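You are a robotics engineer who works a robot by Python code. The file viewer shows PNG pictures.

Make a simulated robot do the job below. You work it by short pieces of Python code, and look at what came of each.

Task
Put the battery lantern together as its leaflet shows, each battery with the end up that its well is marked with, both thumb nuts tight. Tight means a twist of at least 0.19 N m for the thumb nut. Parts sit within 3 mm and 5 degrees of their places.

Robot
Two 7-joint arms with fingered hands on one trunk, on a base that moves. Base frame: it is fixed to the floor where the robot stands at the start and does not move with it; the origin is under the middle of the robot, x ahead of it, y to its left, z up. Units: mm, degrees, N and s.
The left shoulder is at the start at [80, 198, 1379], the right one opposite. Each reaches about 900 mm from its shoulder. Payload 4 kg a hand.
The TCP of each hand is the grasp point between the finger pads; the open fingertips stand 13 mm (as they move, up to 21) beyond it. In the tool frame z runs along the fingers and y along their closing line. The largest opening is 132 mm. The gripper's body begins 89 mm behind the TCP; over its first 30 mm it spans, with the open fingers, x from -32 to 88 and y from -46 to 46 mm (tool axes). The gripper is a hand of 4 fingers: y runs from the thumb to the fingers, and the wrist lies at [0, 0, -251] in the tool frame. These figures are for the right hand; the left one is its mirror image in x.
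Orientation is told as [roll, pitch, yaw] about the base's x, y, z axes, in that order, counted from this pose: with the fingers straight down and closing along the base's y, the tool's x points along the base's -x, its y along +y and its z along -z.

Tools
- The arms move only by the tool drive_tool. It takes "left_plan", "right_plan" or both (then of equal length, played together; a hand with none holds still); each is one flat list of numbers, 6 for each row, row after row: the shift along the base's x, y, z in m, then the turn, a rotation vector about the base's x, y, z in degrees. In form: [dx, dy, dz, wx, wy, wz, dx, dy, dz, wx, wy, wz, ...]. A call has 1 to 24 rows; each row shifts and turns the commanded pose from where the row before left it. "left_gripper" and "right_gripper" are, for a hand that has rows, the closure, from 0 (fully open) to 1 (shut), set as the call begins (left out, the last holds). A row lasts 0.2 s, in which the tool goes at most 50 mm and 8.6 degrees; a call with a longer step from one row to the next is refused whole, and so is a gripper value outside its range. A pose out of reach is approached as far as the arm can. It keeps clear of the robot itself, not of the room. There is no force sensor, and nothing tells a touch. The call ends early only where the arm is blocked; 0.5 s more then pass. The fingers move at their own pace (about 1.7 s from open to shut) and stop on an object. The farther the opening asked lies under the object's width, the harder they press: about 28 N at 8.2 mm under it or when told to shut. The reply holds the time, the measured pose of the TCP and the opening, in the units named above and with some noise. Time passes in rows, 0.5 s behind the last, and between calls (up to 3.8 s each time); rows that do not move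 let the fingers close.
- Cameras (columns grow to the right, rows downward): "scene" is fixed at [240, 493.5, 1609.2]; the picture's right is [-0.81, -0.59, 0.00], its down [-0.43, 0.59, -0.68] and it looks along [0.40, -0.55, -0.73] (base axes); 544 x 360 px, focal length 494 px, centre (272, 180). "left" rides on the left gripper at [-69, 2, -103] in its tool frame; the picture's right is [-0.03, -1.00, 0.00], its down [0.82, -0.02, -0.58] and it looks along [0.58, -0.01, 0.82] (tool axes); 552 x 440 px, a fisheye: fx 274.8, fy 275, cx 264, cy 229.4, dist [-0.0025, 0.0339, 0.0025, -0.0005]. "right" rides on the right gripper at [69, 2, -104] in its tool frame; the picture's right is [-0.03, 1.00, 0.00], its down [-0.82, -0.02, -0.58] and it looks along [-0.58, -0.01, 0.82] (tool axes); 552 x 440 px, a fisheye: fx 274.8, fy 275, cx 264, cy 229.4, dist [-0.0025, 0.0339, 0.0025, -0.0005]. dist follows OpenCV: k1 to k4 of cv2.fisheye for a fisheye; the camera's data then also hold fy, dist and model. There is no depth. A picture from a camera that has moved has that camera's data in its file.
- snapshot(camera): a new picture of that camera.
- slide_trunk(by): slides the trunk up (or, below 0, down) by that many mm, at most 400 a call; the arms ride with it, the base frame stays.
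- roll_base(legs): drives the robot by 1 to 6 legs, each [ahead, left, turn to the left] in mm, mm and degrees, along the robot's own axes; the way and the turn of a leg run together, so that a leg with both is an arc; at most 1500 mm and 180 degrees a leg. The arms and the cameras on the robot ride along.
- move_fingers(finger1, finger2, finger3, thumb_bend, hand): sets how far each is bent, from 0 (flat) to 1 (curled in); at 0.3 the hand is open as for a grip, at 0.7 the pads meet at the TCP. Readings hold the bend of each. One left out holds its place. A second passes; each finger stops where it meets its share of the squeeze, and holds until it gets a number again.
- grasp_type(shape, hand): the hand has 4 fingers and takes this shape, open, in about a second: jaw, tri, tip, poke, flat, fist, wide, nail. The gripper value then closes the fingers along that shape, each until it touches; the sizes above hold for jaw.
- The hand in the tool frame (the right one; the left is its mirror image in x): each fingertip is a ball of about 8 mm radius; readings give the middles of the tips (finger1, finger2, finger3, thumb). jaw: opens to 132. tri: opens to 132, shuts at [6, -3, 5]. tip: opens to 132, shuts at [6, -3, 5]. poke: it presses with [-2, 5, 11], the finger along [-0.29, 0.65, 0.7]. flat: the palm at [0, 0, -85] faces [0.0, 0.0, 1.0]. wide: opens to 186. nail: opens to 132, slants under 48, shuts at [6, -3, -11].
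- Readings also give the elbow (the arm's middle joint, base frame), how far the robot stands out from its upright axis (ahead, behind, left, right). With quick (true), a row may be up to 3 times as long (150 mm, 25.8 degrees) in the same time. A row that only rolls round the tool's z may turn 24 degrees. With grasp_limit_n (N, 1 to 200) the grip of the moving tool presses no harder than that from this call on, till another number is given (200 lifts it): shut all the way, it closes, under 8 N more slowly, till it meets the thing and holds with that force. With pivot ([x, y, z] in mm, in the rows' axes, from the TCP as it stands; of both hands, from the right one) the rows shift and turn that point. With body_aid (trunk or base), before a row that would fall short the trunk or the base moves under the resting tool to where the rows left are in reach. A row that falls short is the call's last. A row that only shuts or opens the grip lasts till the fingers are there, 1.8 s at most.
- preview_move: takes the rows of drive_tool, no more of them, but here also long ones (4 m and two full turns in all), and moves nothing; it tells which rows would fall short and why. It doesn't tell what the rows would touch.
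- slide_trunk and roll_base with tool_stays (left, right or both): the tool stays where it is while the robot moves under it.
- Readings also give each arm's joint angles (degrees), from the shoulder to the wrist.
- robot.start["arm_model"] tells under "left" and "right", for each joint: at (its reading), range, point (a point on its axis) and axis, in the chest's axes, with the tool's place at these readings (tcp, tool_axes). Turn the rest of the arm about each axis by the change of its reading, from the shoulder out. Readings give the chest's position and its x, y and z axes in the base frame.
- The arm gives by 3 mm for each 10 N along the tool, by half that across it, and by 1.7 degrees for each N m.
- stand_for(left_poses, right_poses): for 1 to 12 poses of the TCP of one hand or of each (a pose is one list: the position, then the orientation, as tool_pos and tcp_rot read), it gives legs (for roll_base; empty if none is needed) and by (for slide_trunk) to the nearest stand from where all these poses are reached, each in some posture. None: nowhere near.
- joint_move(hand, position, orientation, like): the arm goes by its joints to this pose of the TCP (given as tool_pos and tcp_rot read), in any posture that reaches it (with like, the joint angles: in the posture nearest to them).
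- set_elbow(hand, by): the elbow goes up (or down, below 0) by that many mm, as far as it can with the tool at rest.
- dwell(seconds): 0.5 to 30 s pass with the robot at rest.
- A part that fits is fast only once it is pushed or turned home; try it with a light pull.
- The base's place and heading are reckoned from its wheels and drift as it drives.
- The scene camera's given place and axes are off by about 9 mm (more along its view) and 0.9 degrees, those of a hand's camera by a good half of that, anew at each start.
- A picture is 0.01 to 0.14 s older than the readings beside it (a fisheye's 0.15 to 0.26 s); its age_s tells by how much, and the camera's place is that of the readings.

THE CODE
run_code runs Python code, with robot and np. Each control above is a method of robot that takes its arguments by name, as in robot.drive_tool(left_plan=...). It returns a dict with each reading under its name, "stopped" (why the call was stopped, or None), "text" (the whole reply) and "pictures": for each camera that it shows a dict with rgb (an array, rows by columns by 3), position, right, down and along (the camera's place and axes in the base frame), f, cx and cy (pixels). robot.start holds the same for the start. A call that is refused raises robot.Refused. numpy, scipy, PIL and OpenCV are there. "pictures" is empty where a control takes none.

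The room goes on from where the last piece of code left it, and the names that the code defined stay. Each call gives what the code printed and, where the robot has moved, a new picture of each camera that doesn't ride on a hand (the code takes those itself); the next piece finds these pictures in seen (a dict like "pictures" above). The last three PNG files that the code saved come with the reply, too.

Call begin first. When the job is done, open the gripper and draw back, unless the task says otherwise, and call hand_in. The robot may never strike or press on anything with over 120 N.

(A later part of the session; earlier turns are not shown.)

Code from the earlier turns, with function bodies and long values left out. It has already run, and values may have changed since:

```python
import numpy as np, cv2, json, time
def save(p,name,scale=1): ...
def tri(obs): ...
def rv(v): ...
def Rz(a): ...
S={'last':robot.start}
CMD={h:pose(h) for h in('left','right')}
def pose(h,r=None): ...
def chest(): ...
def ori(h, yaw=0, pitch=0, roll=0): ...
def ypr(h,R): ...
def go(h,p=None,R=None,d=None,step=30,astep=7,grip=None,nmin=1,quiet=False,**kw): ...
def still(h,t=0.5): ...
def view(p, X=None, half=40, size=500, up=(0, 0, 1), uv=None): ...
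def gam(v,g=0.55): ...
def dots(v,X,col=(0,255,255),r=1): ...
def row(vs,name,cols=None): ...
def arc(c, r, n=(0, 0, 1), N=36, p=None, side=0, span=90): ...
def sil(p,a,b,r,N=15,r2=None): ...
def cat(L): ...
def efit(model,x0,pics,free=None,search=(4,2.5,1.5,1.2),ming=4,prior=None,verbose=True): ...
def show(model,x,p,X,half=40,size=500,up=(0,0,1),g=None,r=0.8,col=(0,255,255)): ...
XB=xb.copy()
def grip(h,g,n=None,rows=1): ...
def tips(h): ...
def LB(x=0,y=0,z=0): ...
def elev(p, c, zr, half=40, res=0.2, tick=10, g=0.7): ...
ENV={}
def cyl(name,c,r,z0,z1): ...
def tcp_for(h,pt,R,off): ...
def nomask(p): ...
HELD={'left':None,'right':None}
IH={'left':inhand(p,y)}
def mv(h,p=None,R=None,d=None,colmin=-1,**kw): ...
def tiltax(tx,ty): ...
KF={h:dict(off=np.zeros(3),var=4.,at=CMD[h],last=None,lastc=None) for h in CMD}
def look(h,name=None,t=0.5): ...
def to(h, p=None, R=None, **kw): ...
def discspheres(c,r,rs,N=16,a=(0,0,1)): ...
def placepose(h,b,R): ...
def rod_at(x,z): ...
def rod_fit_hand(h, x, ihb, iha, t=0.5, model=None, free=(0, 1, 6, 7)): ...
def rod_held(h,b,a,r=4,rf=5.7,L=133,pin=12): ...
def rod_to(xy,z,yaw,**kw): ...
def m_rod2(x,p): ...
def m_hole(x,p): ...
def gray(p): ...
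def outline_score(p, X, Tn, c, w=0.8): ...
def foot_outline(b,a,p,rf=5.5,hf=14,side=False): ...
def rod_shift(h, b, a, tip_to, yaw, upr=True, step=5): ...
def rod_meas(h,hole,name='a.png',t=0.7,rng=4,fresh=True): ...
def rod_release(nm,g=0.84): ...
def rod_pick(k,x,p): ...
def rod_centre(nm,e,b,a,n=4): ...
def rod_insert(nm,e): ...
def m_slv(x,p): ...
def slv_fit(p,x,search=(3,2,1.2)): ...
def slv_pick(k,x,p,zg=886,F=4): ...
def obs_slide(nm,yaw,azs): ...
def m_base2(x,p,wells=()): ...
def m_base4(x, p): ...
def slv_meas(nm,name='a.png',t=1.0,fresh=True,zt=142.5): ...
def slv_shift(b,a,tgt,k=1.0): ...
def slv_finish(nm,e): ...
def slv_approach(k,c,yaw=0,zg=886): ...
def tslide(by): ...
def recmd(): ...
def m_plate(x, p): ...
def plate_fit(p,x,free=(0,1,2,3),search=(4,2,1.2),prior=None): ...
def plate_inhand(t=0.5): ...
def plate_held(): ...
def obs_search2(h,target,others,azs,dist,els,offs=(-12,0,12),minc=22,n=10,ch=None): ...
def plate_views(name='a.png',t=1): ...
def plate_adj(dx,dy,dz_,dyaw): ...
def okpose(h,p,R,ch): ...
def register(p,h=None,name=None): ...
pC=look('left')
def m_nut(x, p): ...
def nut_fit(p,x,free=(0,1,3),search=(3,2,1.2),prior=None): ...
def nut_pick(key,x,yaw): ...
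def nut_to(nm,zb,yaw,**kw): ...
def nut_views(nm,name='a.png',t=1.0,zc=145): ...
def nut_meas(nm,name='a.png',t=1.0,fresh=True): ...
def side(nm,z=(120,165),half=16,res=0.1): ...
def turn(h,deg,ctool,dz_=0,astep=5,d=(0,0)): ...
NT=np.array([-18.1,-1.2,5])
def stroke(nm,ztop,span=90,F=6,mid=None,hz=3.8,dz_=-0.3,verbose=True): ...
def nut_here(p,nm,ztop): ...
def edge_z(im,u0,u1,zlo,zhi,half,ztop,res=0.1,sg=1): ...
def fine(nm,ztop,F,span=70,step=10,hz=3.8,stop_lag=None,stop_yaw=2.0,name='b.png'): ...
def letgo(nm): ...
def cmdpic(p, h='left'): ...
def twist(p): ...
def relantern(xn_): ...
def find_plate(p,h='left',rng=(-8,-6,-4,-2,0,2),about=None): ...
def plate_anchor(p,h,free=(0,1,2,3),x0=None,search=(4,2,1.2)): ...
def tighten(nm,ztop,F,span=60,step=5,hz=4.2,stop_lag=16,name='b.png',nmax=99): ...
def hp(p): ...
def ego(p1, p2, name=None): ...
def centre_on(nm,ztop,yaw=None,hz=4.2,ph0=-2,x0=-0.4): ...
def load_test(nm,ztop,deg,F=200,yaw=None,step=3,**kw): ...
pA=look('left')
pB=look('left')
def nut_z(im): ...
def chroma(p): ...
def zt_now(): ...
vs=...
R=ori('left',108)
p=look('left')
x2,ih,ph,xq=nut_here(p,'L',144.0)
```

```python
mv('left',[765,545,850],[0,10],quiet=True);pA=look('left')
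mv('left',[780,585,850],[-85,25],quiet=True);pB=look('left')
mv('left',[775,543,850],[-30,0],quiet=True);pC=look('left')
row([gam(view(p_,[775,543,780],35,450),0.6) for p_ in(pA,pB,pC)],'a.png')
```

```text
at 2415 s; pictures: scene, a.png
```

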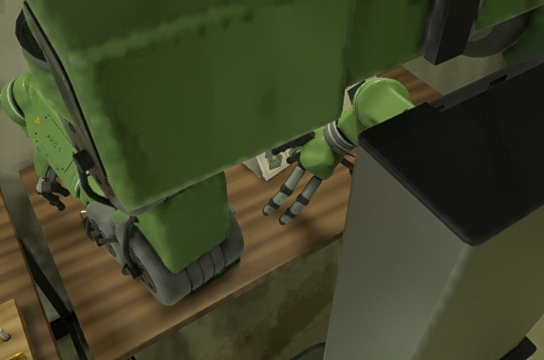

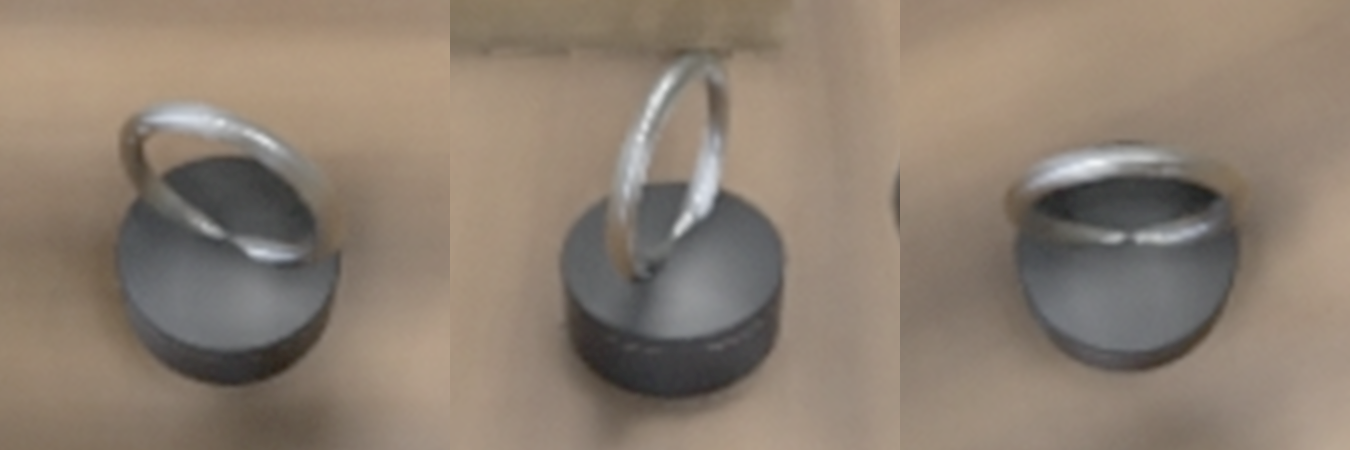

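```python
def m_hang(x,p):
    # x: bottom centre, loop direction, cap radius, cap height, tilts, loop centre height, loop radius, wire radius
    b=np.array(x[:3]);a=tiltax(x[6],x[7]);e=Rz(x[3])[:,0];e=e-a*(e@a);r,H=x[4:6]
    L=[arc(b,r,a,16,p,1,75)]+sil(p,b+a*1.5,b+a*(H-1.5),r,4)
    if p['position'][2]-XH0[2]>60: L.append(arc(b+a*H,r,a,16,p,-1,80))
    th=np.radians(np.linspace(-25,205,24));C=b+a*x[8]+x[9]*(np.cos(th)[:,None]*e+np.sin(th)[:,None]*a);T=-np.sin(th)[:,None]*e+np.cos(th)[:,None]*a
    n=np.cross(T,C-p['position']);n/=np.linalg.norm(n,axis=1)[:,None]
    return L+[(C+x[10]*n,T),(C-x[10]*n,T)]
vs=[view(p_,[775,543,780],35,450) for p_ in(pA,pB,pC)]
c,r=tri([(vs[0],229,241),(vs[1],220,255),(vs[2],229,238)]);print(c,r)
XH0=np.array([c[0],c[1],760,62,17,13,0,0,30,14.5,2.])
xh=efit(m_hang,XH0,[pA,pB,pC],free=[0,1,2,3,4,5,8,9,10],search=(5,3,2,1.2),prior={2:(760,0.7)})
row([show(m_hang,xh,p_,[*xh[:2],780],35,450,g=0.6) for p_ in(pA,pB,pC)],'a.png')
```

```text
[775.59 542.24 772.61] [0.42331861420158623, 0.17876353123513097, 0.5629298647206779]
fit [775.3  541.98 758.3   62.95  18.06  13.85   0.     0.    32.56  14.01   0.75] | sd [0.05 0.06 0.19 0.34 0.06 0.27 0.24 0.08 0.04] | med [0.49, 0.18, 0.34] n [72, 82, 67]
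at 2415 s; pictures: a.png
```

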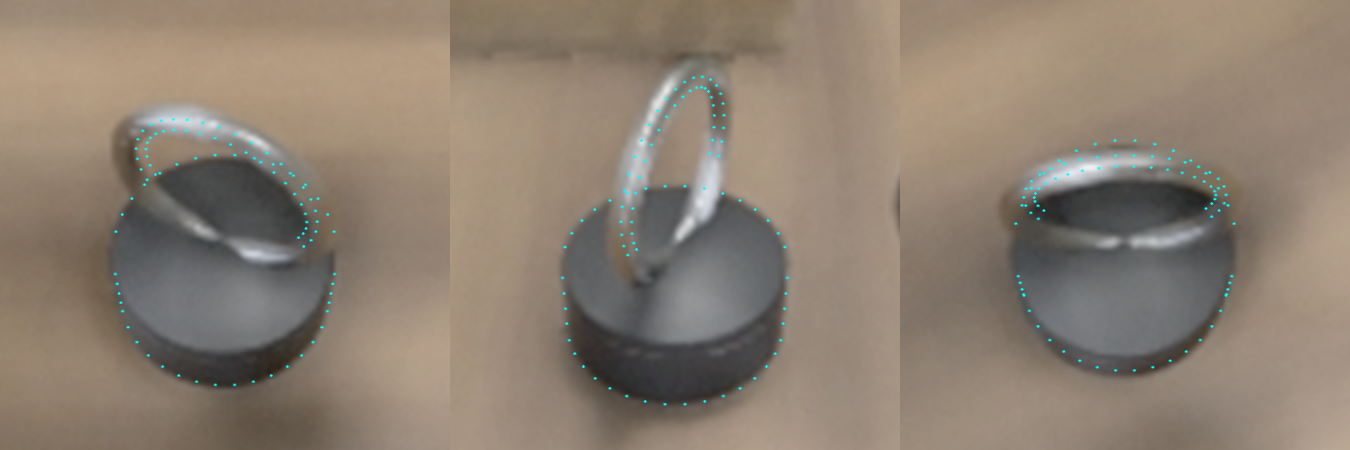

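```python
x0=xh.copy();x0[8:11]=[29.5,15.7,2.2];x0[2]=760;x0[5]=13
xh=efit(m_hang,x0,[pA,pB,pC],free=[0,1,2,3,4,5,8,9],search=(3,2,1.2),prior={2:(760,0.5)})
row([show(m_hang,xh,p_,[*xh[:2],780],35,450,g=0.6) for p_ in(pA,pB,pC)],'b.png')
cyl('hanger',xh,18,760,808)
for yaw in(xh[3],xh[3]-90):
    print(yaw,okpose('left',np.r_[xh[:2],774],ori('left',yaw),chest()[0]),[ (y2,okpose('left',LB(0,0,165),ori('left',y2),np.r_[chest()[0][:2],1420]),okpose('left',LB(0,0,190),ori('left',y2),np.r_[chest()[0][:2],1420])) for y2 in(yaw-xh[3]+96.5,yaw-xh[3]-83.5)])
```

```text
fit [774.89 542.61 759.41  64.42  18.43  12.74   0.     0.    30.24  16.06   2.2 ] | sd [0.06 0.06 0.2  0.31 0.07 0.3  0.28 0.08] | med [0.55, 0.32, 0.27] n [71, 71, 78]
64.42435920872349 (52, 81) [(np.float64(96.5), (23, 18), (19, 19)), (np.float64(-83.5), (23, 18), (19, 19))]
-25.575640791276513 (51, 81) [(np.float64(6.5), (23, 18), (19, 19)), (np.float64(-173.5), (12, 18), (10, 19))]
at 2415 s; pictures: b.png
```

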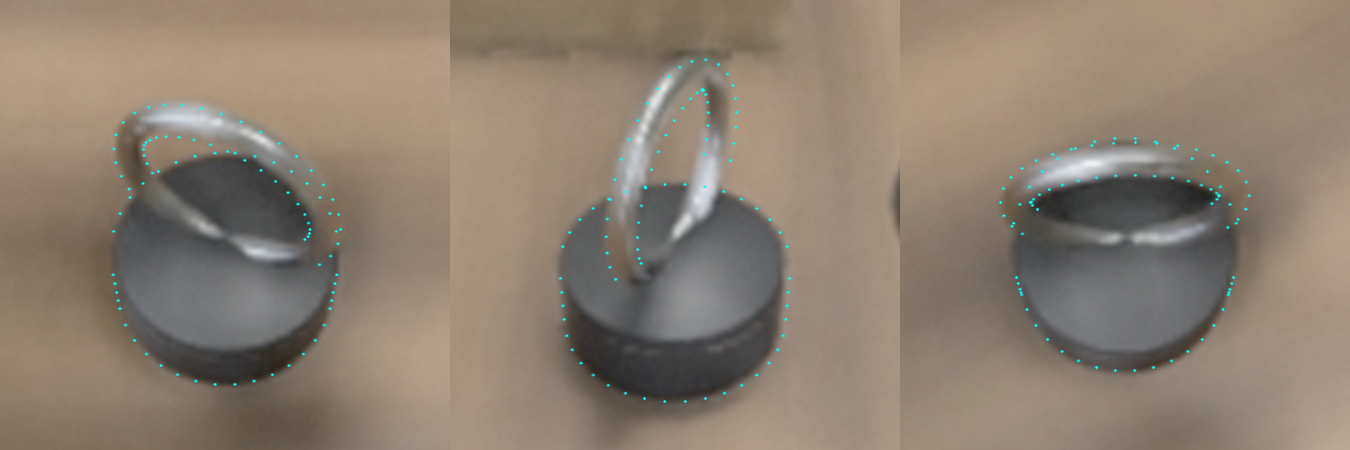

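```python
xh[3:6]=[63.7,18,13];xh[2]=760;xh[8:11]=[30,16,2.1]
def hang_fit(p,x,free=(0,1,3),prior=None,search=(3,2,1.2)):
    XH0[:]=x;x=efit(m_hang,x,[nomask(p)],free=list(free),search=search,prior=prior,verbose=False);t,Rt=p['tcp'];o=S['fit']['obs'][0]
    print('hanger',x[[0,1,2,3,6,7]],'in tool',Rt.T@(x[:3]-t),'dyaw',round(x[3]-ypr('left',Rt)[0],1),'n',o[3].sum(),np.median(abs(S['fit']['e'][0][o[3]])).round(2));return x
R=ori('left',63.7);grip('left',0.66)
to('left',[xh[0],xh[1],830],R,quiet=True);p1=look('left');x=hang_fit(p1,xh)
to('left',[x[0],x[1],795],R,quiet=True,step=10,skip=['hanger']);p2=look('left');x=hang_fit(p2,x,free=(0,1,2,3),prior={2:(760,0.5)})
to('left',[x[0],x[1],x[2]+14.8],R,quiet=True,step=5,skip=['hanger','table']);p3=look('left');x=hang_fit(p3,x,free=(0,1,2,3),prior={2:(x[2],0.5)})
row([show(m_hang,x,p2,[*x[:2],780],40,500,g=0.6),show(m_hang,x,p3,[*x[:2],780],40,500,g=0.6)],'a.png');print(tips('left').tolist())
```

```text
hanger [774.29 542.94 760.    64.5    0.     0.  ] in tool [ 0.39 -1.58 72.38] dyaw 0.6 n 84 0.29
hanger [773.93 543.27 760.86  65.33   0.     0.  ] in tool [ 0.13  0.18 33.23] dyaw 1.5 n 85 0.18
hanger [772.85 542.72 760.61  65.37   0.     0.  ] in tool [-1.1  -0.74 15.46] dyaw 1.9 n 79 0.17
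[[-18.1, 30.1, 5.0], [17.4, 30.4, 4.9], [18.0, -29.8, 5.1], [-18.0, -29.7, 5.0]]
at 2423 s; pictures: scene, a.png
```

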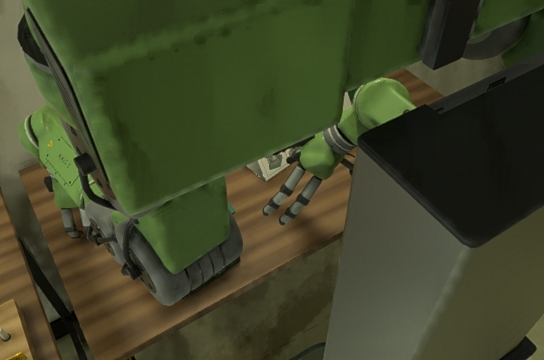

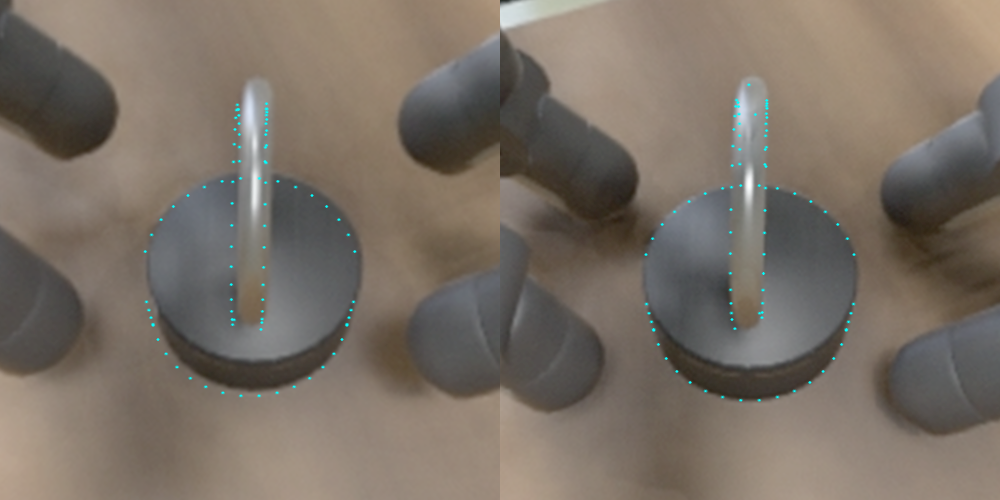

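```python
t,Rt=p3['tcp'];ih=Rt.T@(x[:3]-t);go('left',d=Rt@(ih-[0,-0.3,14.6])*0.9,step=1,quiet=True)
grip('left',1,4);still('left',1);print(tips('left').tolist())
IH['left']=(np.array([0,-0.3,14.6]),np.array([0,0,-1.]));S['hyaw']=1.7
def hang_inhand(t=0.5):
    p=look('left',t=t);t_,Rt=p['tcp'];x=xh.copy();x[:3]=t_+Rt@IH['left'][0];x[6:8]=np.degrees((Rt@IH['left'][1])[:2]);x[3]=ypr('left',Rt)[0]+S['hyaw']
    x=hang_fit(p,x,free=(0,1,2,3,6,7),prior={2:(x[2],0.5),6:(x[6],1.5),7:(x[7],1.5)},search=(4,2.5,1.2))
    IH['left']=(Rt.T@(x[:3]-t_),Rt.T@tiltax(x[6],x[7]));S['hyaw']=x[3]-ypr('left',Rt)[0];return p,x
p4,x4=hang_inhand()
go('left',d=[0,0,15],step=3,quiet=True)
p5,x=hang_inhand();p5,x=hang_inhand(4);print(tips('left').tolist())
row([show(m_hang,x4,p4,x4[:3]+[0,0,20],40,500,g=0.6),show(m_hang,x,p5,x[:3]+[0,0,20],40,500,g=0.6)],'a.png')
```

```text
[[-17.1, 14.4, 5.5], [17.8, 14.5, 5.5], [17.9, -15.5, 4.9], [-18.2, -15.6, 5.3]]
hanger [772.33 542.28 763.38  63.62   0.46   2.01] in tool [-0.83 -1.02 11.82] dyaw 0.2 n 70 0.33
hanger [772.52 542.52 778.25  63.5    0.68   2.57] in tool [-1.01 -1.01 11.91] dyaw 0.1 n 65 0.25
hanger [772.41 542.68 778.13  64.05   1.12   2.19] in tool [-0.92 -1.18 12.03] dyaw 0.6 n 61 0.28
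[[-17.1, 14.4, 5.5], [17.8, 14.5, 5.5], [17.9, -15.5, 4.9], [-18.5, -15.7, 4.1]]
at 2433 s; pictures: scene, a.png
```

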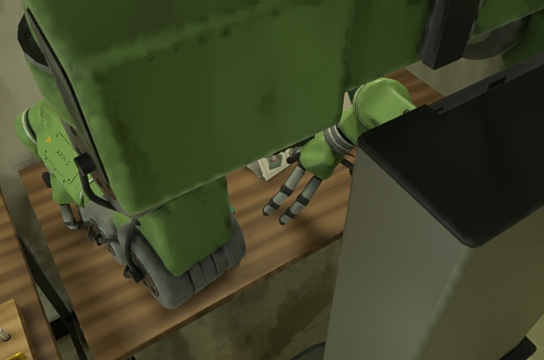

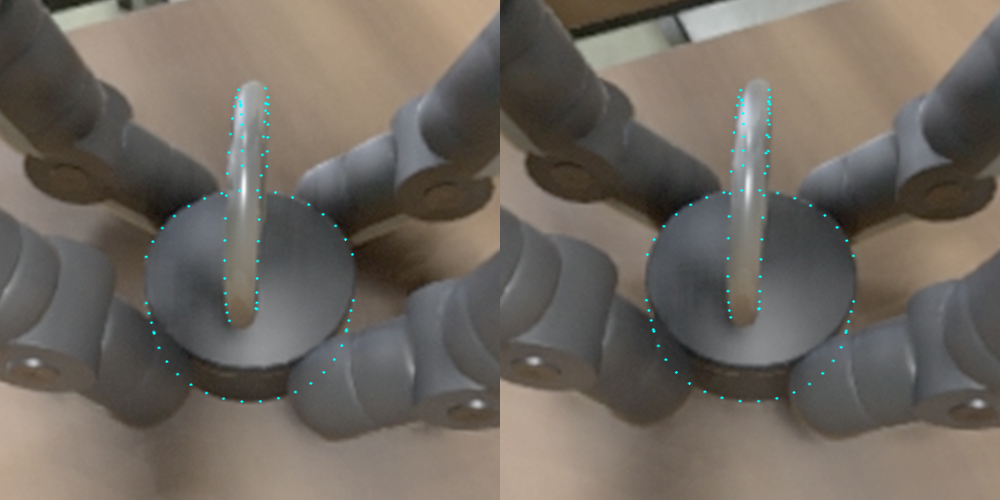

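```python
del ENV['hanger']
b,a=IH['left'];HELD['left']=np.vstack([discspheres(b+a*z,14.5,3.5,16,a) for z in(3.5,9.5)]+[[[*(b+a*30),18]]])
mv('left',d=[0,-20,80],step=15,quiet=True)
tslide(1420-chest()[0][2])
for h in CMD: KF[h]['var']=4
look('left');look('right',t=0);recmd()
RH=ori('left',XB[3]-0.2+90-S['hyaw']);pp=placepose('left',LB(0,0,156),RH)
res=obs_search2('right',LB(0,0,160),[(pp,RH,30,30)],azs=(25,35,45),dist=(220,245,270),els=(0,3),n=10,minc=20)
```

```text
trunk 80.3 read-cmd [-1.96 -0.32 -1.31] t 2435.9
(220, 0, [491.0, 349.0, 927.0], [25, 43], 20, 89, (22.5, 'L_plate', 'farfing'), (109.8, 'left', 'arm'), [-87.0, -65.0, 72.0, 75.0, -19.0, -77.0, 6.0])
(220, 0, [494.0, 351.0, 951.0], [25, 55], 12, 98, (28.8, 'L_plate', 'camfing'), (135.5, 'left', 'arm'), [-95.0, -64.0, 68.0, 76.0, -33.0, -81.0, 20.0])
(220, 3, [490.0, 348.0, 932.0], [25, 40], 22, 87, (24.6, 'L_plate', 'farfing'), (98.8, 'left', 'arm'), [-85.0, -63.0, 69.0, 80.0, -14.0, -81.0, 2.0])
(220, 3, [494.0, 350.0, 957.0], [25, 52], 14, 96, (31.0, 'L_plate', 'camfing'), (123.5, 'left', 'arm'), [-93.0, -63.0, 65.0, 82.0, -28.0, -82.0, 15.0])
(220, 0, [500.0, 333.0, 927.0], [35, 43], 26, 80, (30.9, 'L_plate', 'farfing'), (142.3, 'left', 'arm'), [-78.0, -64.0, 58.0, 91.0, -17.0, -65.0, -16.0])
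(220, 0, [503.0, 335.0, 951.0], [35, 55], 20, 89, (39.6, 'L_plate', 'camfing'), (168.3, 'left', 'arm'), [-87.0, -63.0, 50.0, 95.0, -35.0, -64.0, 0.0])
(220, 0, [502.0, 335.0, 976.0], [35, 67], 11, 99, (48.2, 'L_plate', 'camfing'), (195.9, 'left', 'arm'), [-96.0, -63.0, 46.0, 95.0, -51.0, -69.0, 19.0])
(220, 3, [499.0, 333.0, 932.0], [35, 40], 24, 78, (32.8, 'L_plate', 'farfing'), (131.8, 'left', 'arm'), [-76.0, -66.0, 61.0, 91.0, -11.0, -68.0, -20.0])
(220, 3, [503.0, 335.0, 957.0], [35, 52], 22, 86, (41.4, 'L_plate', 'camfing'), (157.0, 'left', 'arm'), [-84.0, -65.0, 53.0, 96.0, -29.0, -65.0, -5.0])
(220, 3, [503.0, 335.0, 982.0], [35, 64], 13, 96, (46.0, 'left:farfing', 'farfing'), (184.0, 'left', 'arm'), [-94.0, -65.0, 50.0, 95.0, -47.0, -68.0, 14.0])
at 2436 s; pictures: scene
```

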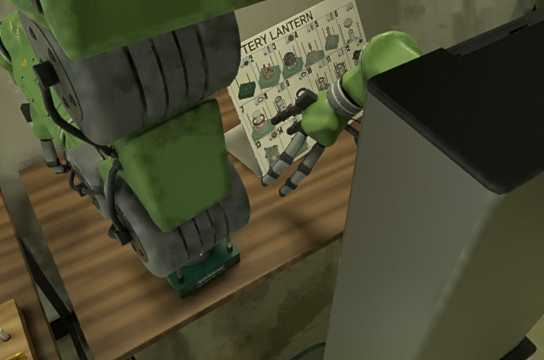

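```python
mv('right',[510,270,945],[42,44],quiet=True);mv('right',[498,332,930],[34,44])
mv('left',[720,470,1015],RH,quiet=True,step=20)
to('left',placepose('left',LB(0,0,198),RH),RH,quiet=True,step=15)
to('left',placepose('left',LB(0,0,178),RH),RH,quiet=True,step=8)
def hang_meas(name='a.png',t=1):
    p,x=hang_inhand(t);pr=look('right',t=0);xq=plate_anchor(p,'left');S['pl'],S['pr']=p,pr
    print('cap-plate centre',(x[:3]-xq[:3]).round(2),'loop vs nuts',round(x[3]-xq[3]-90,1),'plate',xq[:3]-LB(),round(xq[3]-XB[3],2),S['pq'])
    va=show(S['pm'],xq,p,LB(0,0,160),75,550,g=0.7);dots(va,cat(m_hang(x,p))[0],r=0.8)
    row([va,elev(pr,LB(),(XB[2]+145,XB[2]+200),half=32,res=0.1,tick=5,g=0.6)],name);return x,xq
x,xq=hang_meas()
```

```text
right pos [499.63 331.72 931.4 ] ypr [34.04 44.2  -0.  ] err [ 1.63 -0.28  1.4 ] open 131.8 q [-80, -49, 32, 110, -13, -75, -14] t 2438.8
hanger [585.51 395.53 975.02  93.77   0.82   3.13] in tool [ 0.18 -1.45 12.61] dyaw -1.8 n 67 0.27
cap-plate centre [ 1.32  0.59 55.53] loop vs nuts -2.4 plate [ -1.11   0.95 122.99] -0.35 (72, 0.15)
at 2445 s; pictures: scene, a.png
```

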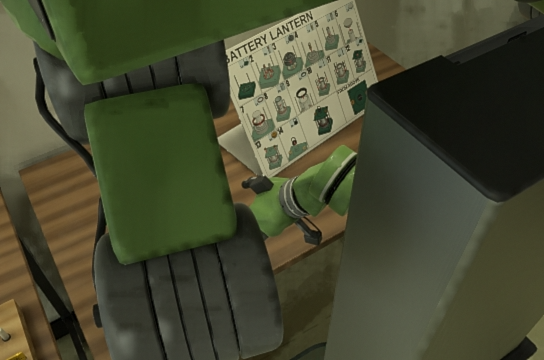

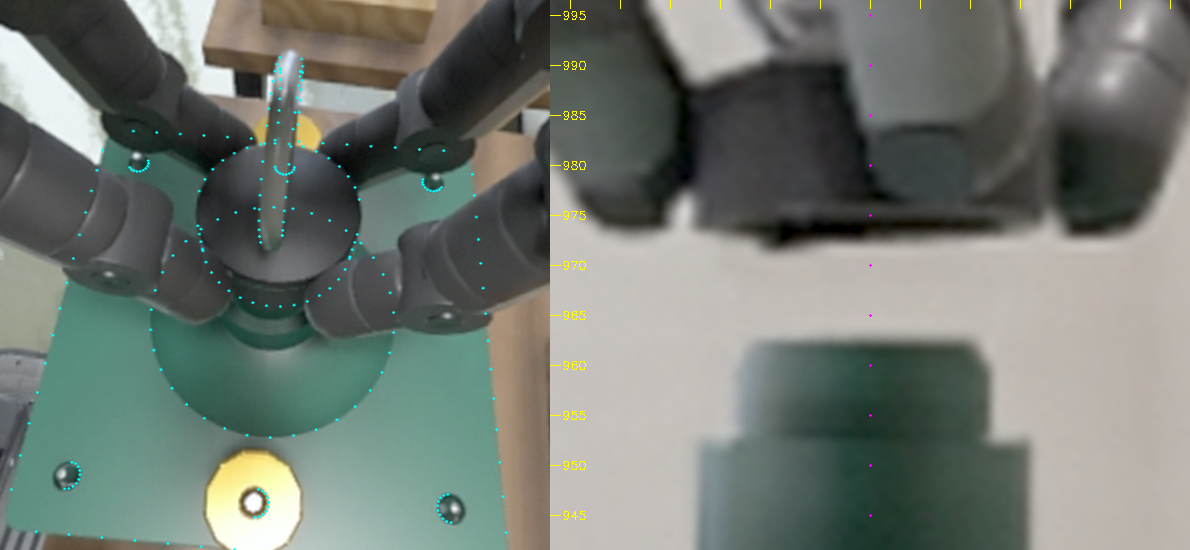

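```python
def hang_adj(d,dyaw=0,tilt=(0,0)):
    c=CMD['left'][0]+CMD['left'][1]@IH['left'][0];A=Rz(dyaw)@rv(np.cross([*tilt,0],[0,0,1]))
    go('left',c+d+A@(CMD['left'][0]-c),A@CMD['left'][1],step=2,astep=1,quiet=True)
hang_adj(np.array([-1.3,-0.35,-9.0]),1.2,(0.2,1.5))
x,xq=hang_meas()
```

```text
hanger [585.29 394.71 966.42  94.58  -0.61   1.73] in tool [-0.01 -1.16 12.4 ] dyaw -2.5 n 64 0.24
cap-plate centre [ 0.52 -0.25 46.79] loop vs nuts -1.4 plate [ -0.53   0.97 123.14] -0.48 (72, 0.11)
at 2448 s; pictures: scene, a.png
```

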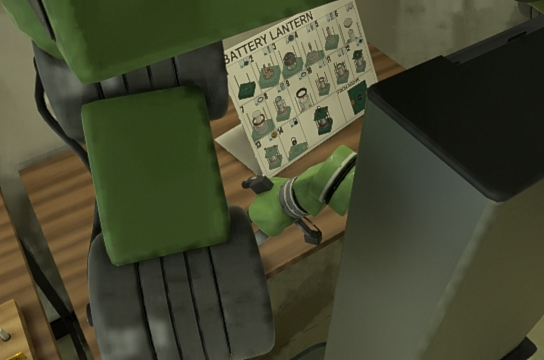

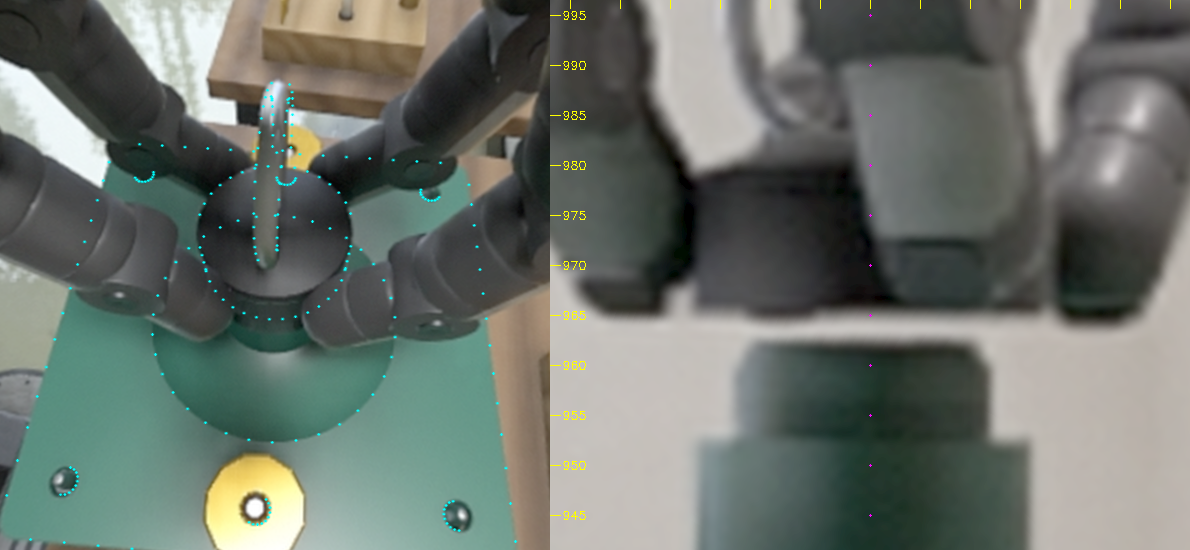

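```python
hang_adj(np.array([-0.4,0.15,-2.0]),0.8)
ims=[];still('left');d0=KF['left']['off'][2]
for k in range(6):
    go('left',d=[0,0,-2.0],step=1.5,quiet=True);still('left');d=pose('left')[0][2]-CMD['left'][0][2]-d0;print(k,CMD['left'][0][2].round(1),round(d,1),tips('left')[:,2])
    ims.append(elev(look('right',t=0),LB(),(XB[2]+148,XB[2]+185),half=22,res=0.1,tick=5,g=0.6))
    if d>2.5: break
row(ims,'b.png',cols=3)
x,xq=hang_meas(t=0.5)
```

```text
0 973.5 -0.2 [4.7 5.5 4.9 5.4]
1 971.5 -0.4 [4.3 3.8 4.  4.6]
2 969.5 0.5 [4.9 3.8 5.4 4.6]
3 967.5 0.5 [4.9 3.8 5.4 4.6]
4 965.5 -0.9 [4.1 3.8 5.4 5.1]
5 963.5 1.1 [4.4 2.9 2.3 4.2]
hanger [582.94 394.99 952.43  91.02   1.55   2.5 ] in tool [ 0.63 -2.81 12.38] dyaw -5.6 n 36 0.24
cap-plate centre [-0.42  1.39 33.09] loop vs nuts -5.4 plate [ -1.94  -0.4  122.84] -0.04 (22, 0.09)
at 2459 s; pictures: scene, b.png, a.png
```

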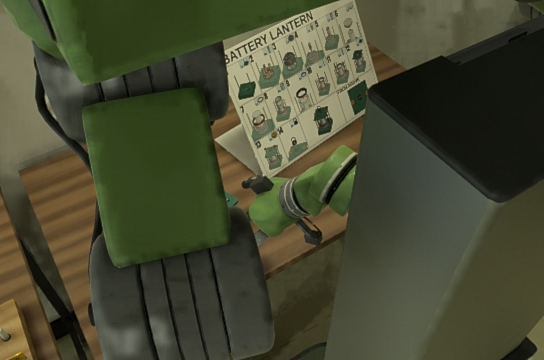

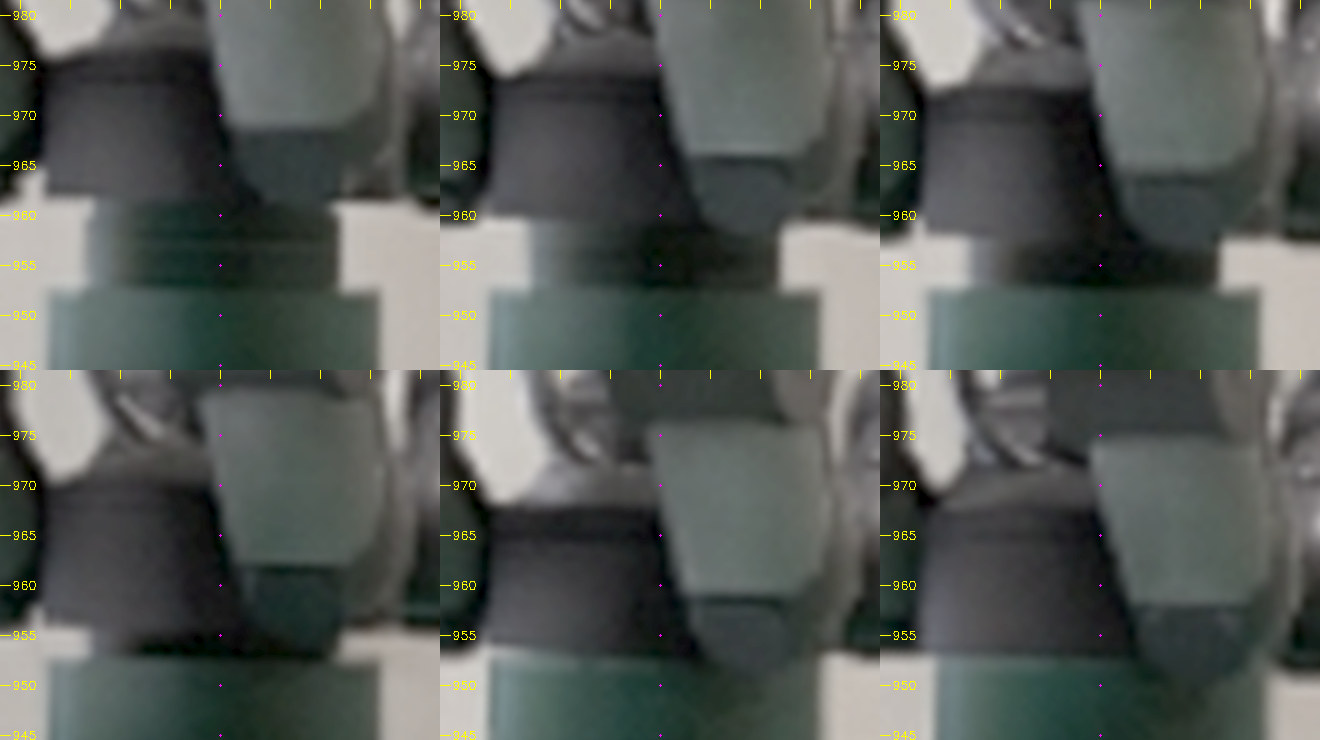

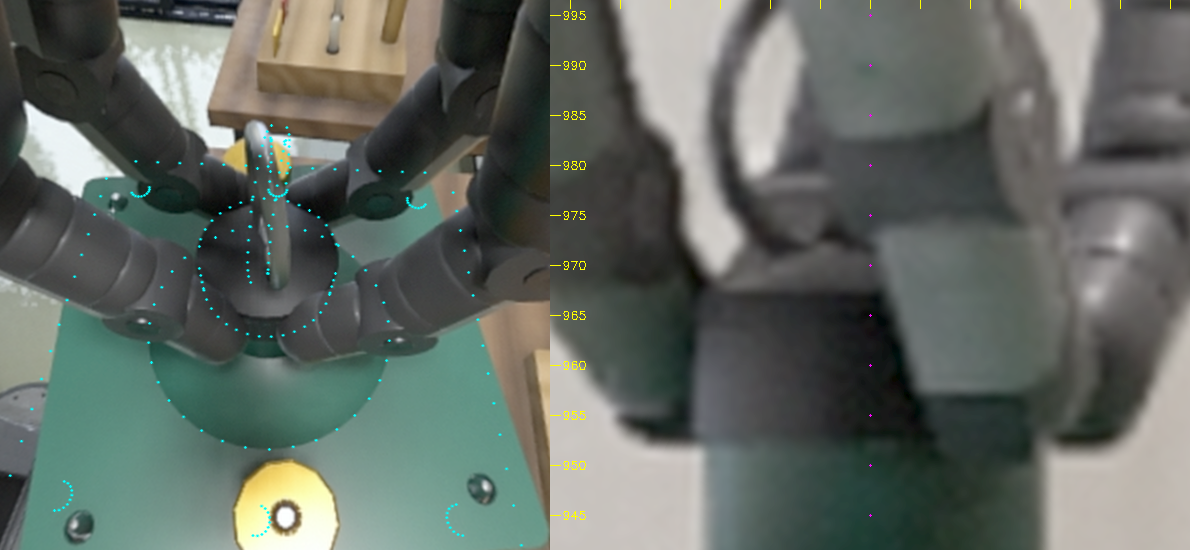

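```python
print(S['last']['text'][:600]);print(pose('left')[0]-CMD['left'][0],ypr('left',pose('left')[1]),ypr('left',CMD['left'][1]))
pl=look('left');pr=look('right',t=0)
save(pl['rgb'],'b.png');row([show(m_base4,XB,pr,LB(0,0,70),130,700,g=0.7)],'a.png');save(S['pl']['rgb'],'c.png')
```

```text
time_s: 2458.4
left_tool_pos: [687.0, 153.5, 964.2]
left_tcp_rot: [0.3, 0.4, -104.5]
left_opening: 12.3
left_shape: jaw
left_bend: [0.7, 0.71, 0.7, 0.65]
left_fingertips: [[-17.8, 7.5, 3.7], [18.6, 6.8, 3.0], [17.9, -9.4, 3.9], [-19.6, -12.8, 3.6]]
left_joint angles: [-16.7, -54.0, 77.8, 80.7, 47.6, -131.8, 71.3]
left_elbow: [443.9, 338.7, 1176.5]
right_tool_pos: [582.9, 126.7, 930.8]
right_tcp_rot: [0.1, -44.2, 12.9]
right_opening: 131.8
right_shape: jaw
right_bend: [0.3, 0.3, 0.3, 0.3]
right_fingertips: [[17.5, 74.3, 5.1], [-18.1, 73.0, 5.5], [-18.2, -74.6, 4.7], [19.5, -75.1, 5.4]]
right_jo
[-0.23 -0.59  0.71] [96.64  0.4  -0.3 ] [98.08  1.27 -0.26]
at 2460 s; pictures: scene, b.png, a.png, c.png
```

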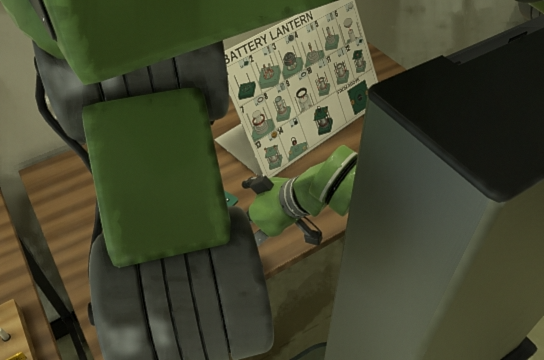

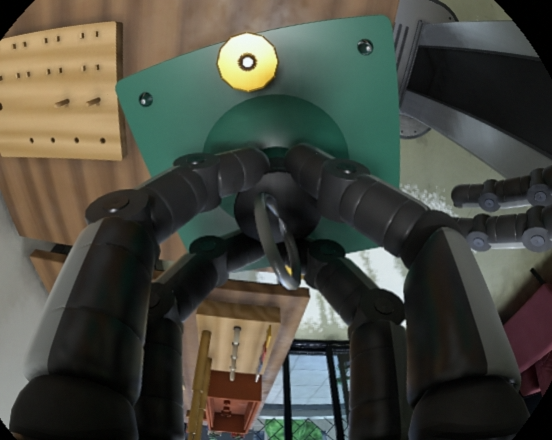

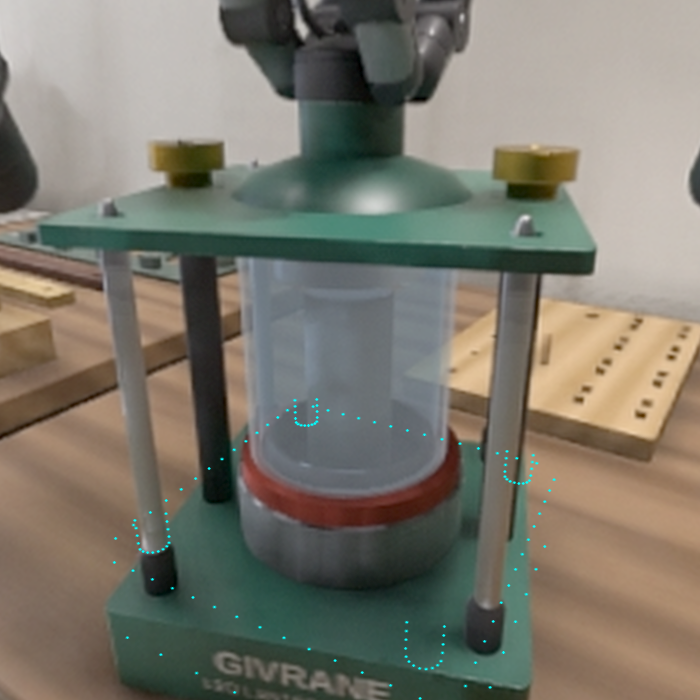

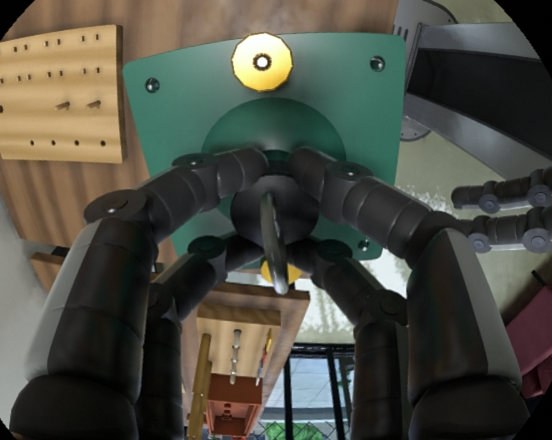

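```python
r=grip('left',0.6)
HELD['left']=None
print(r['text'] if isinstance(r,dict) and 'text' in r else r)
p=look('left')
print(pose('left'))
import inspect
from PIL import Image
Image.fromarray(p['rgb']).resize((1104,880),Image.LANCZOS).save('a.png')
```

```text
time_s: 2461.1
left_tool_pos: [687.5, 153.4, 963.3]
left_tcp_rot: [0.2, 1.1, -103.3]
left_opening: 52.3
left_shape: jaw
left_bend: [0.54, 0.54, 0.54, 0.54]
left_fingertips: [[-18.3, 33.6, 5.2], [17.9, 33.6, 4.8], [17.3, -35.1, 5.6], [-18.4, -34.4, 5.4]]
left_joint angles: [-17.2, -53.8, 78.2, 80.0, 47.2, -132.1, 73.0]
left_elbow: [443.7, 337.2, 1173.5]
right_tool_pos: [583.4, 126.8, 930.7]
right_tcp_rot: [0.1, -44.2, 12.9]
right_opening: 131.8
right_shape: jaw
right_bend: [0.3, 0.3, 0.3, 0.3]
right_fingertips: [[17.5, 74.3, 5.1], [-18.1, 73.0, 5.5], [-18.2, -74.6, 4.7], [19.5, -75.1, 5.4]]
right_joint angles: [-80.4, -52.4, 36.8, 107.4, -14.0, -73.8, -14.8]
right_elbow: [255.6, -174.4, 1136.5]
left joints allow a turn about the tool's z of: [270.0, -100.0]
trunk travel left (down, up): [-822.0, 18.0]
robot x, y, heading: [325.6, 161.3, -21.2]
stands out: [410.0, 275.0, 306.0, 407.0]
chest position: [326.4, 160.4, 1411.5]
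chest axes: [[0.9336, -0.3584, -0.0004], [0.3584, 0.9336, 0.0002], [0.0003, -0.0003, 1.0]]
(array([585.83, 394.1 , 963.5 ]), array([[-0.14,  0.99,  0.  ],
       [ 0.99,  0.14,  0.02],
       [ 0.02,  0.01, -1.  ]]))
at 2462 s; pictures: scene, a.png
```

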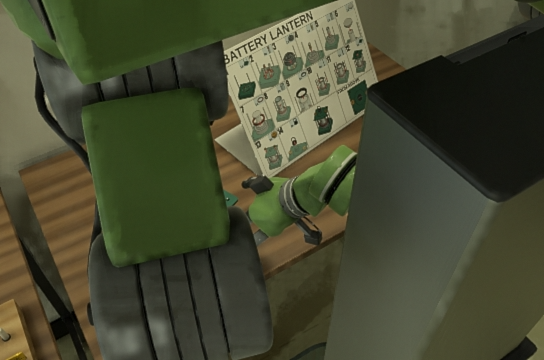

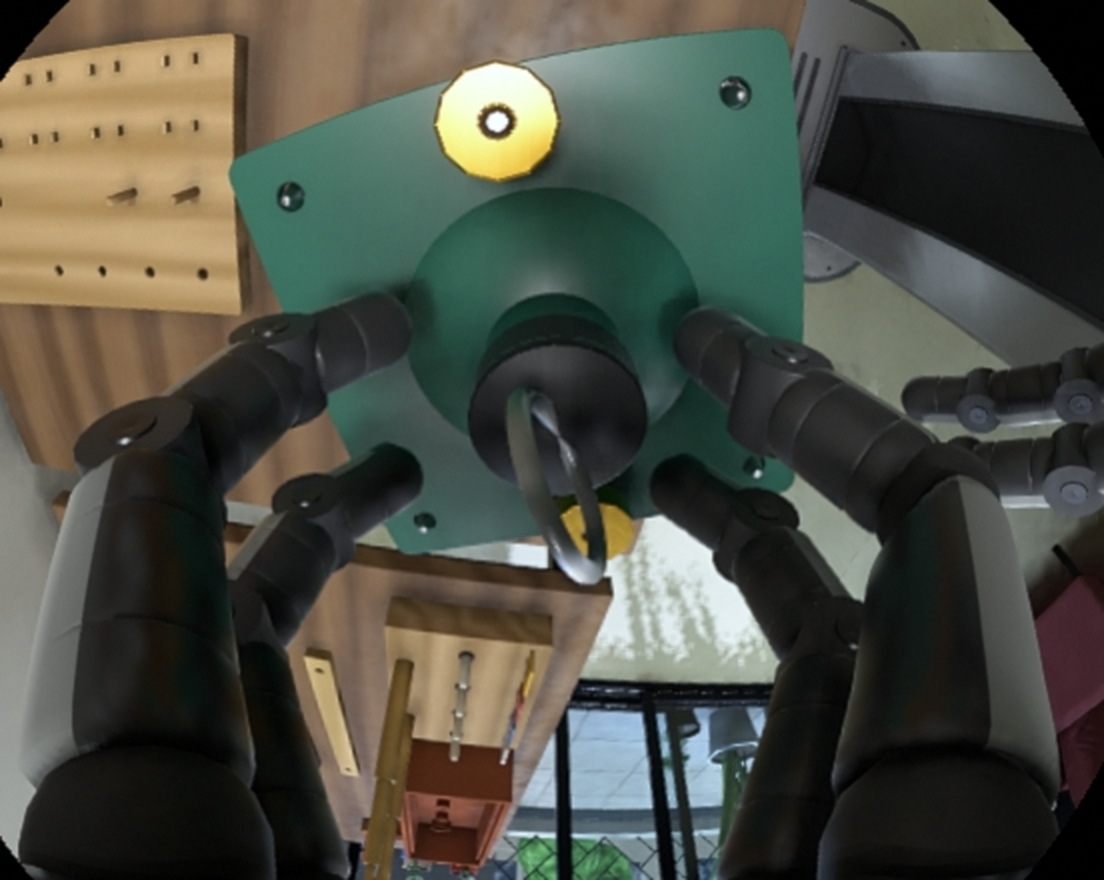

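```python
XB_orig=XB.copy()
p0_=p
go('left',d=[0,0,40],step=8)
p1_=look('left',t=0.7)
go('left',d=[0,0,30],step=10)
pl=look('left',t=0.7); pr=look('right',t=0)
S['chain']=True
for pp in (p0_,p1_,pl):
    xq=find_plate(pp,'left',rng=range(8,24,2)); print(S['pq'])
va=show(S['pm'],xq,pl,LB(0,0,140),110,600,g=0.7)
row([va,gam(view(pr,LB(0,0,100),150,600),0.6) or view(pr,LB(0,0,100),150,600)],'a.png')
```

```text
left pos [ 583.95  397.02 1004.1 ] ypr [97.84  1.1  -0.3 ] err [-1.57  2.33  0.61] open 52.2 q [-17, -57, 85, 80, 52, -139, 77] t 2463.4
left pos [ 582.79  395.6  1034.4 ] ypr [97.84  1.1  -0.3 ] err [-2.74  0.91  0.91] open 52.2 q [-17, -59, 89, 81, 58, -147, 84] t 2465.2
plate [582.39 391.53 919.92  22.6 ] score 85
(51, 0.18)
plate [583.64 391.   919.32  22.64] score 81
(68, 0.2)
plate [583.18 391.01 918.71  22.61] score 85
(113, 0.15)
at 2466 s; pictures: scene, a.png
```

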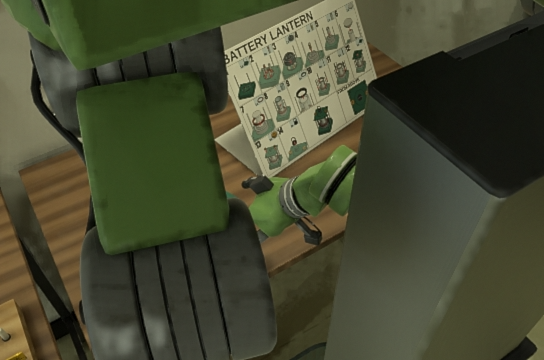

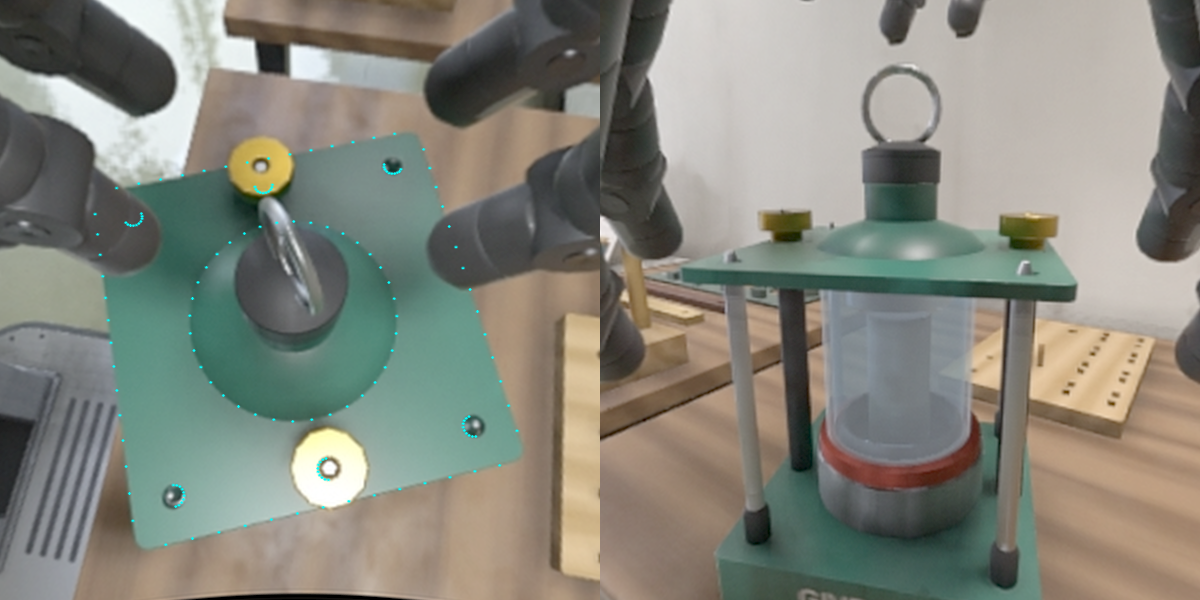

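```python
xq=find_plate(pl,'left',rng=(14,16,18))
relantern([xq[0],xq[1],0,xq[3]+0.2]);S['chain']=False
print(XB)
res={}
for nm,pp in (('p0',p0_),('p1',p1_),('pl',pl)):
    xq=plate_anchor(pp,'left')
    best=None
    for dy in range(-10,25,3):
        x=xh.copy();x[:3]=np.r_[xq[:2],xq[2]+33.3];x[3]=xq[3]+90+dy
        XH0[:]=x
        x=efit(m_hang,x,[nomask(pp)],free=[0,1,3],search=(3,2,1.2),verbose=False)
        o=S['fit']['obs'][0];sc=(o[2]*(abs(S['fit']['e'][0])<0.5)).sum()
        if best is None or sc>best[0]: best=(sc,x)
        print(nm,dy,round(sc,1),round(x[3]-xq[3]-90,1),(x[:2]-xq[:2]).round(1),end=' | ')
    print();res[nm]=(pp,best[1])
row([show(m_hang,x,pp,x[:3]+[0,0,20],35,450,g=0.6) for pp,x in res.values()],'a.png')
row([show(None,x,pp,x[:3]+[0,0,20],35,450,g=0.6) for pp,x in res.values()],'b.png')
```

```text
plate [583.18 391.01 918.71  22.61] score 85
[583.18 391.01 796.5   22.81  19.    11.57   8.47  55.     3.54  70.  ]
p0 -10 35.2 -11.3 [0.2 0.5] | p0 -7 31.4 -6.1 [-0.2  0.3] | p0 -4 27.4 -1.9 [-0.2  0.3] | p0 -1 35.4 -0.4 [-0.1  0.3] | p0 2 38.1 0.1 [-0.   0.3] | p0 5 30.4 3.9 [-0.   0.3] | p0 8 32.9 10.8 [-0.2  0.3] | p0 11 35.1 14.0 [-0.1  0.3] | p0 14 33.2 15.0 [0.  0.4] | p0 17 32.2 15.1 [0.  0.4] | p0 20 37.5 16.1 [-0.2  0.3] | p0 23 30.3 21.5 [-0.2  0.3] | 
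p1 -10 36.2 -6.2 [-0.2  0.4] | p1 -7 35.9 -5.5 [-0.2  0.4] | p1 -4 37.3 -5.6 [-0.2  0.4] | p1 -1 36.6 0.7 [-0.2  0.4] | p1 2 35.6 0.6 [-0.1  0.4] | p1 5 31.2 3.5 [-0.2  0.3] | p1 8 35.1 7.4 [-0.3  0.2] | p1 11 44.6 14.3 [-0.1  0.8] | p1 14 42.5 14.3 [-0.1  0.8] | p1 17 41.5 14.3 [-0.2  0.9] | p1 20 41.5 14.2 [-0.2  0.9] | p1 23 35.3 18.5 [-0.1  0.3] | 
pl -10 40.6 -9.1 [-0.2  0.3] | pl -7 40.0 -9.1 [-0.2  0.3] | pl -4 39.9 -1.5 [-0.1  0.3] | pl -1 40.2 -0.4 [-0.1  0.3] | pl 2 36.5 -0.1 [-0.1  0.3] | pl 5 39.6 3.3 [-0.2  0.3] | pl 8 42.8 9.7 [-0.2  0.1] | pl 11 47.4 13.7 [-0.1  0.5] | pl 14 47.3 13.7 [-0.1  0.5] | pl 17 48.0 13.7 [-0.1  0.5] | pl 20 48.0 13.7 [-0.1  0.5] | pl 23 48.8 13.9 [-0.1  0.5] |
at 2466 s; pictures: a.png, b.png
```

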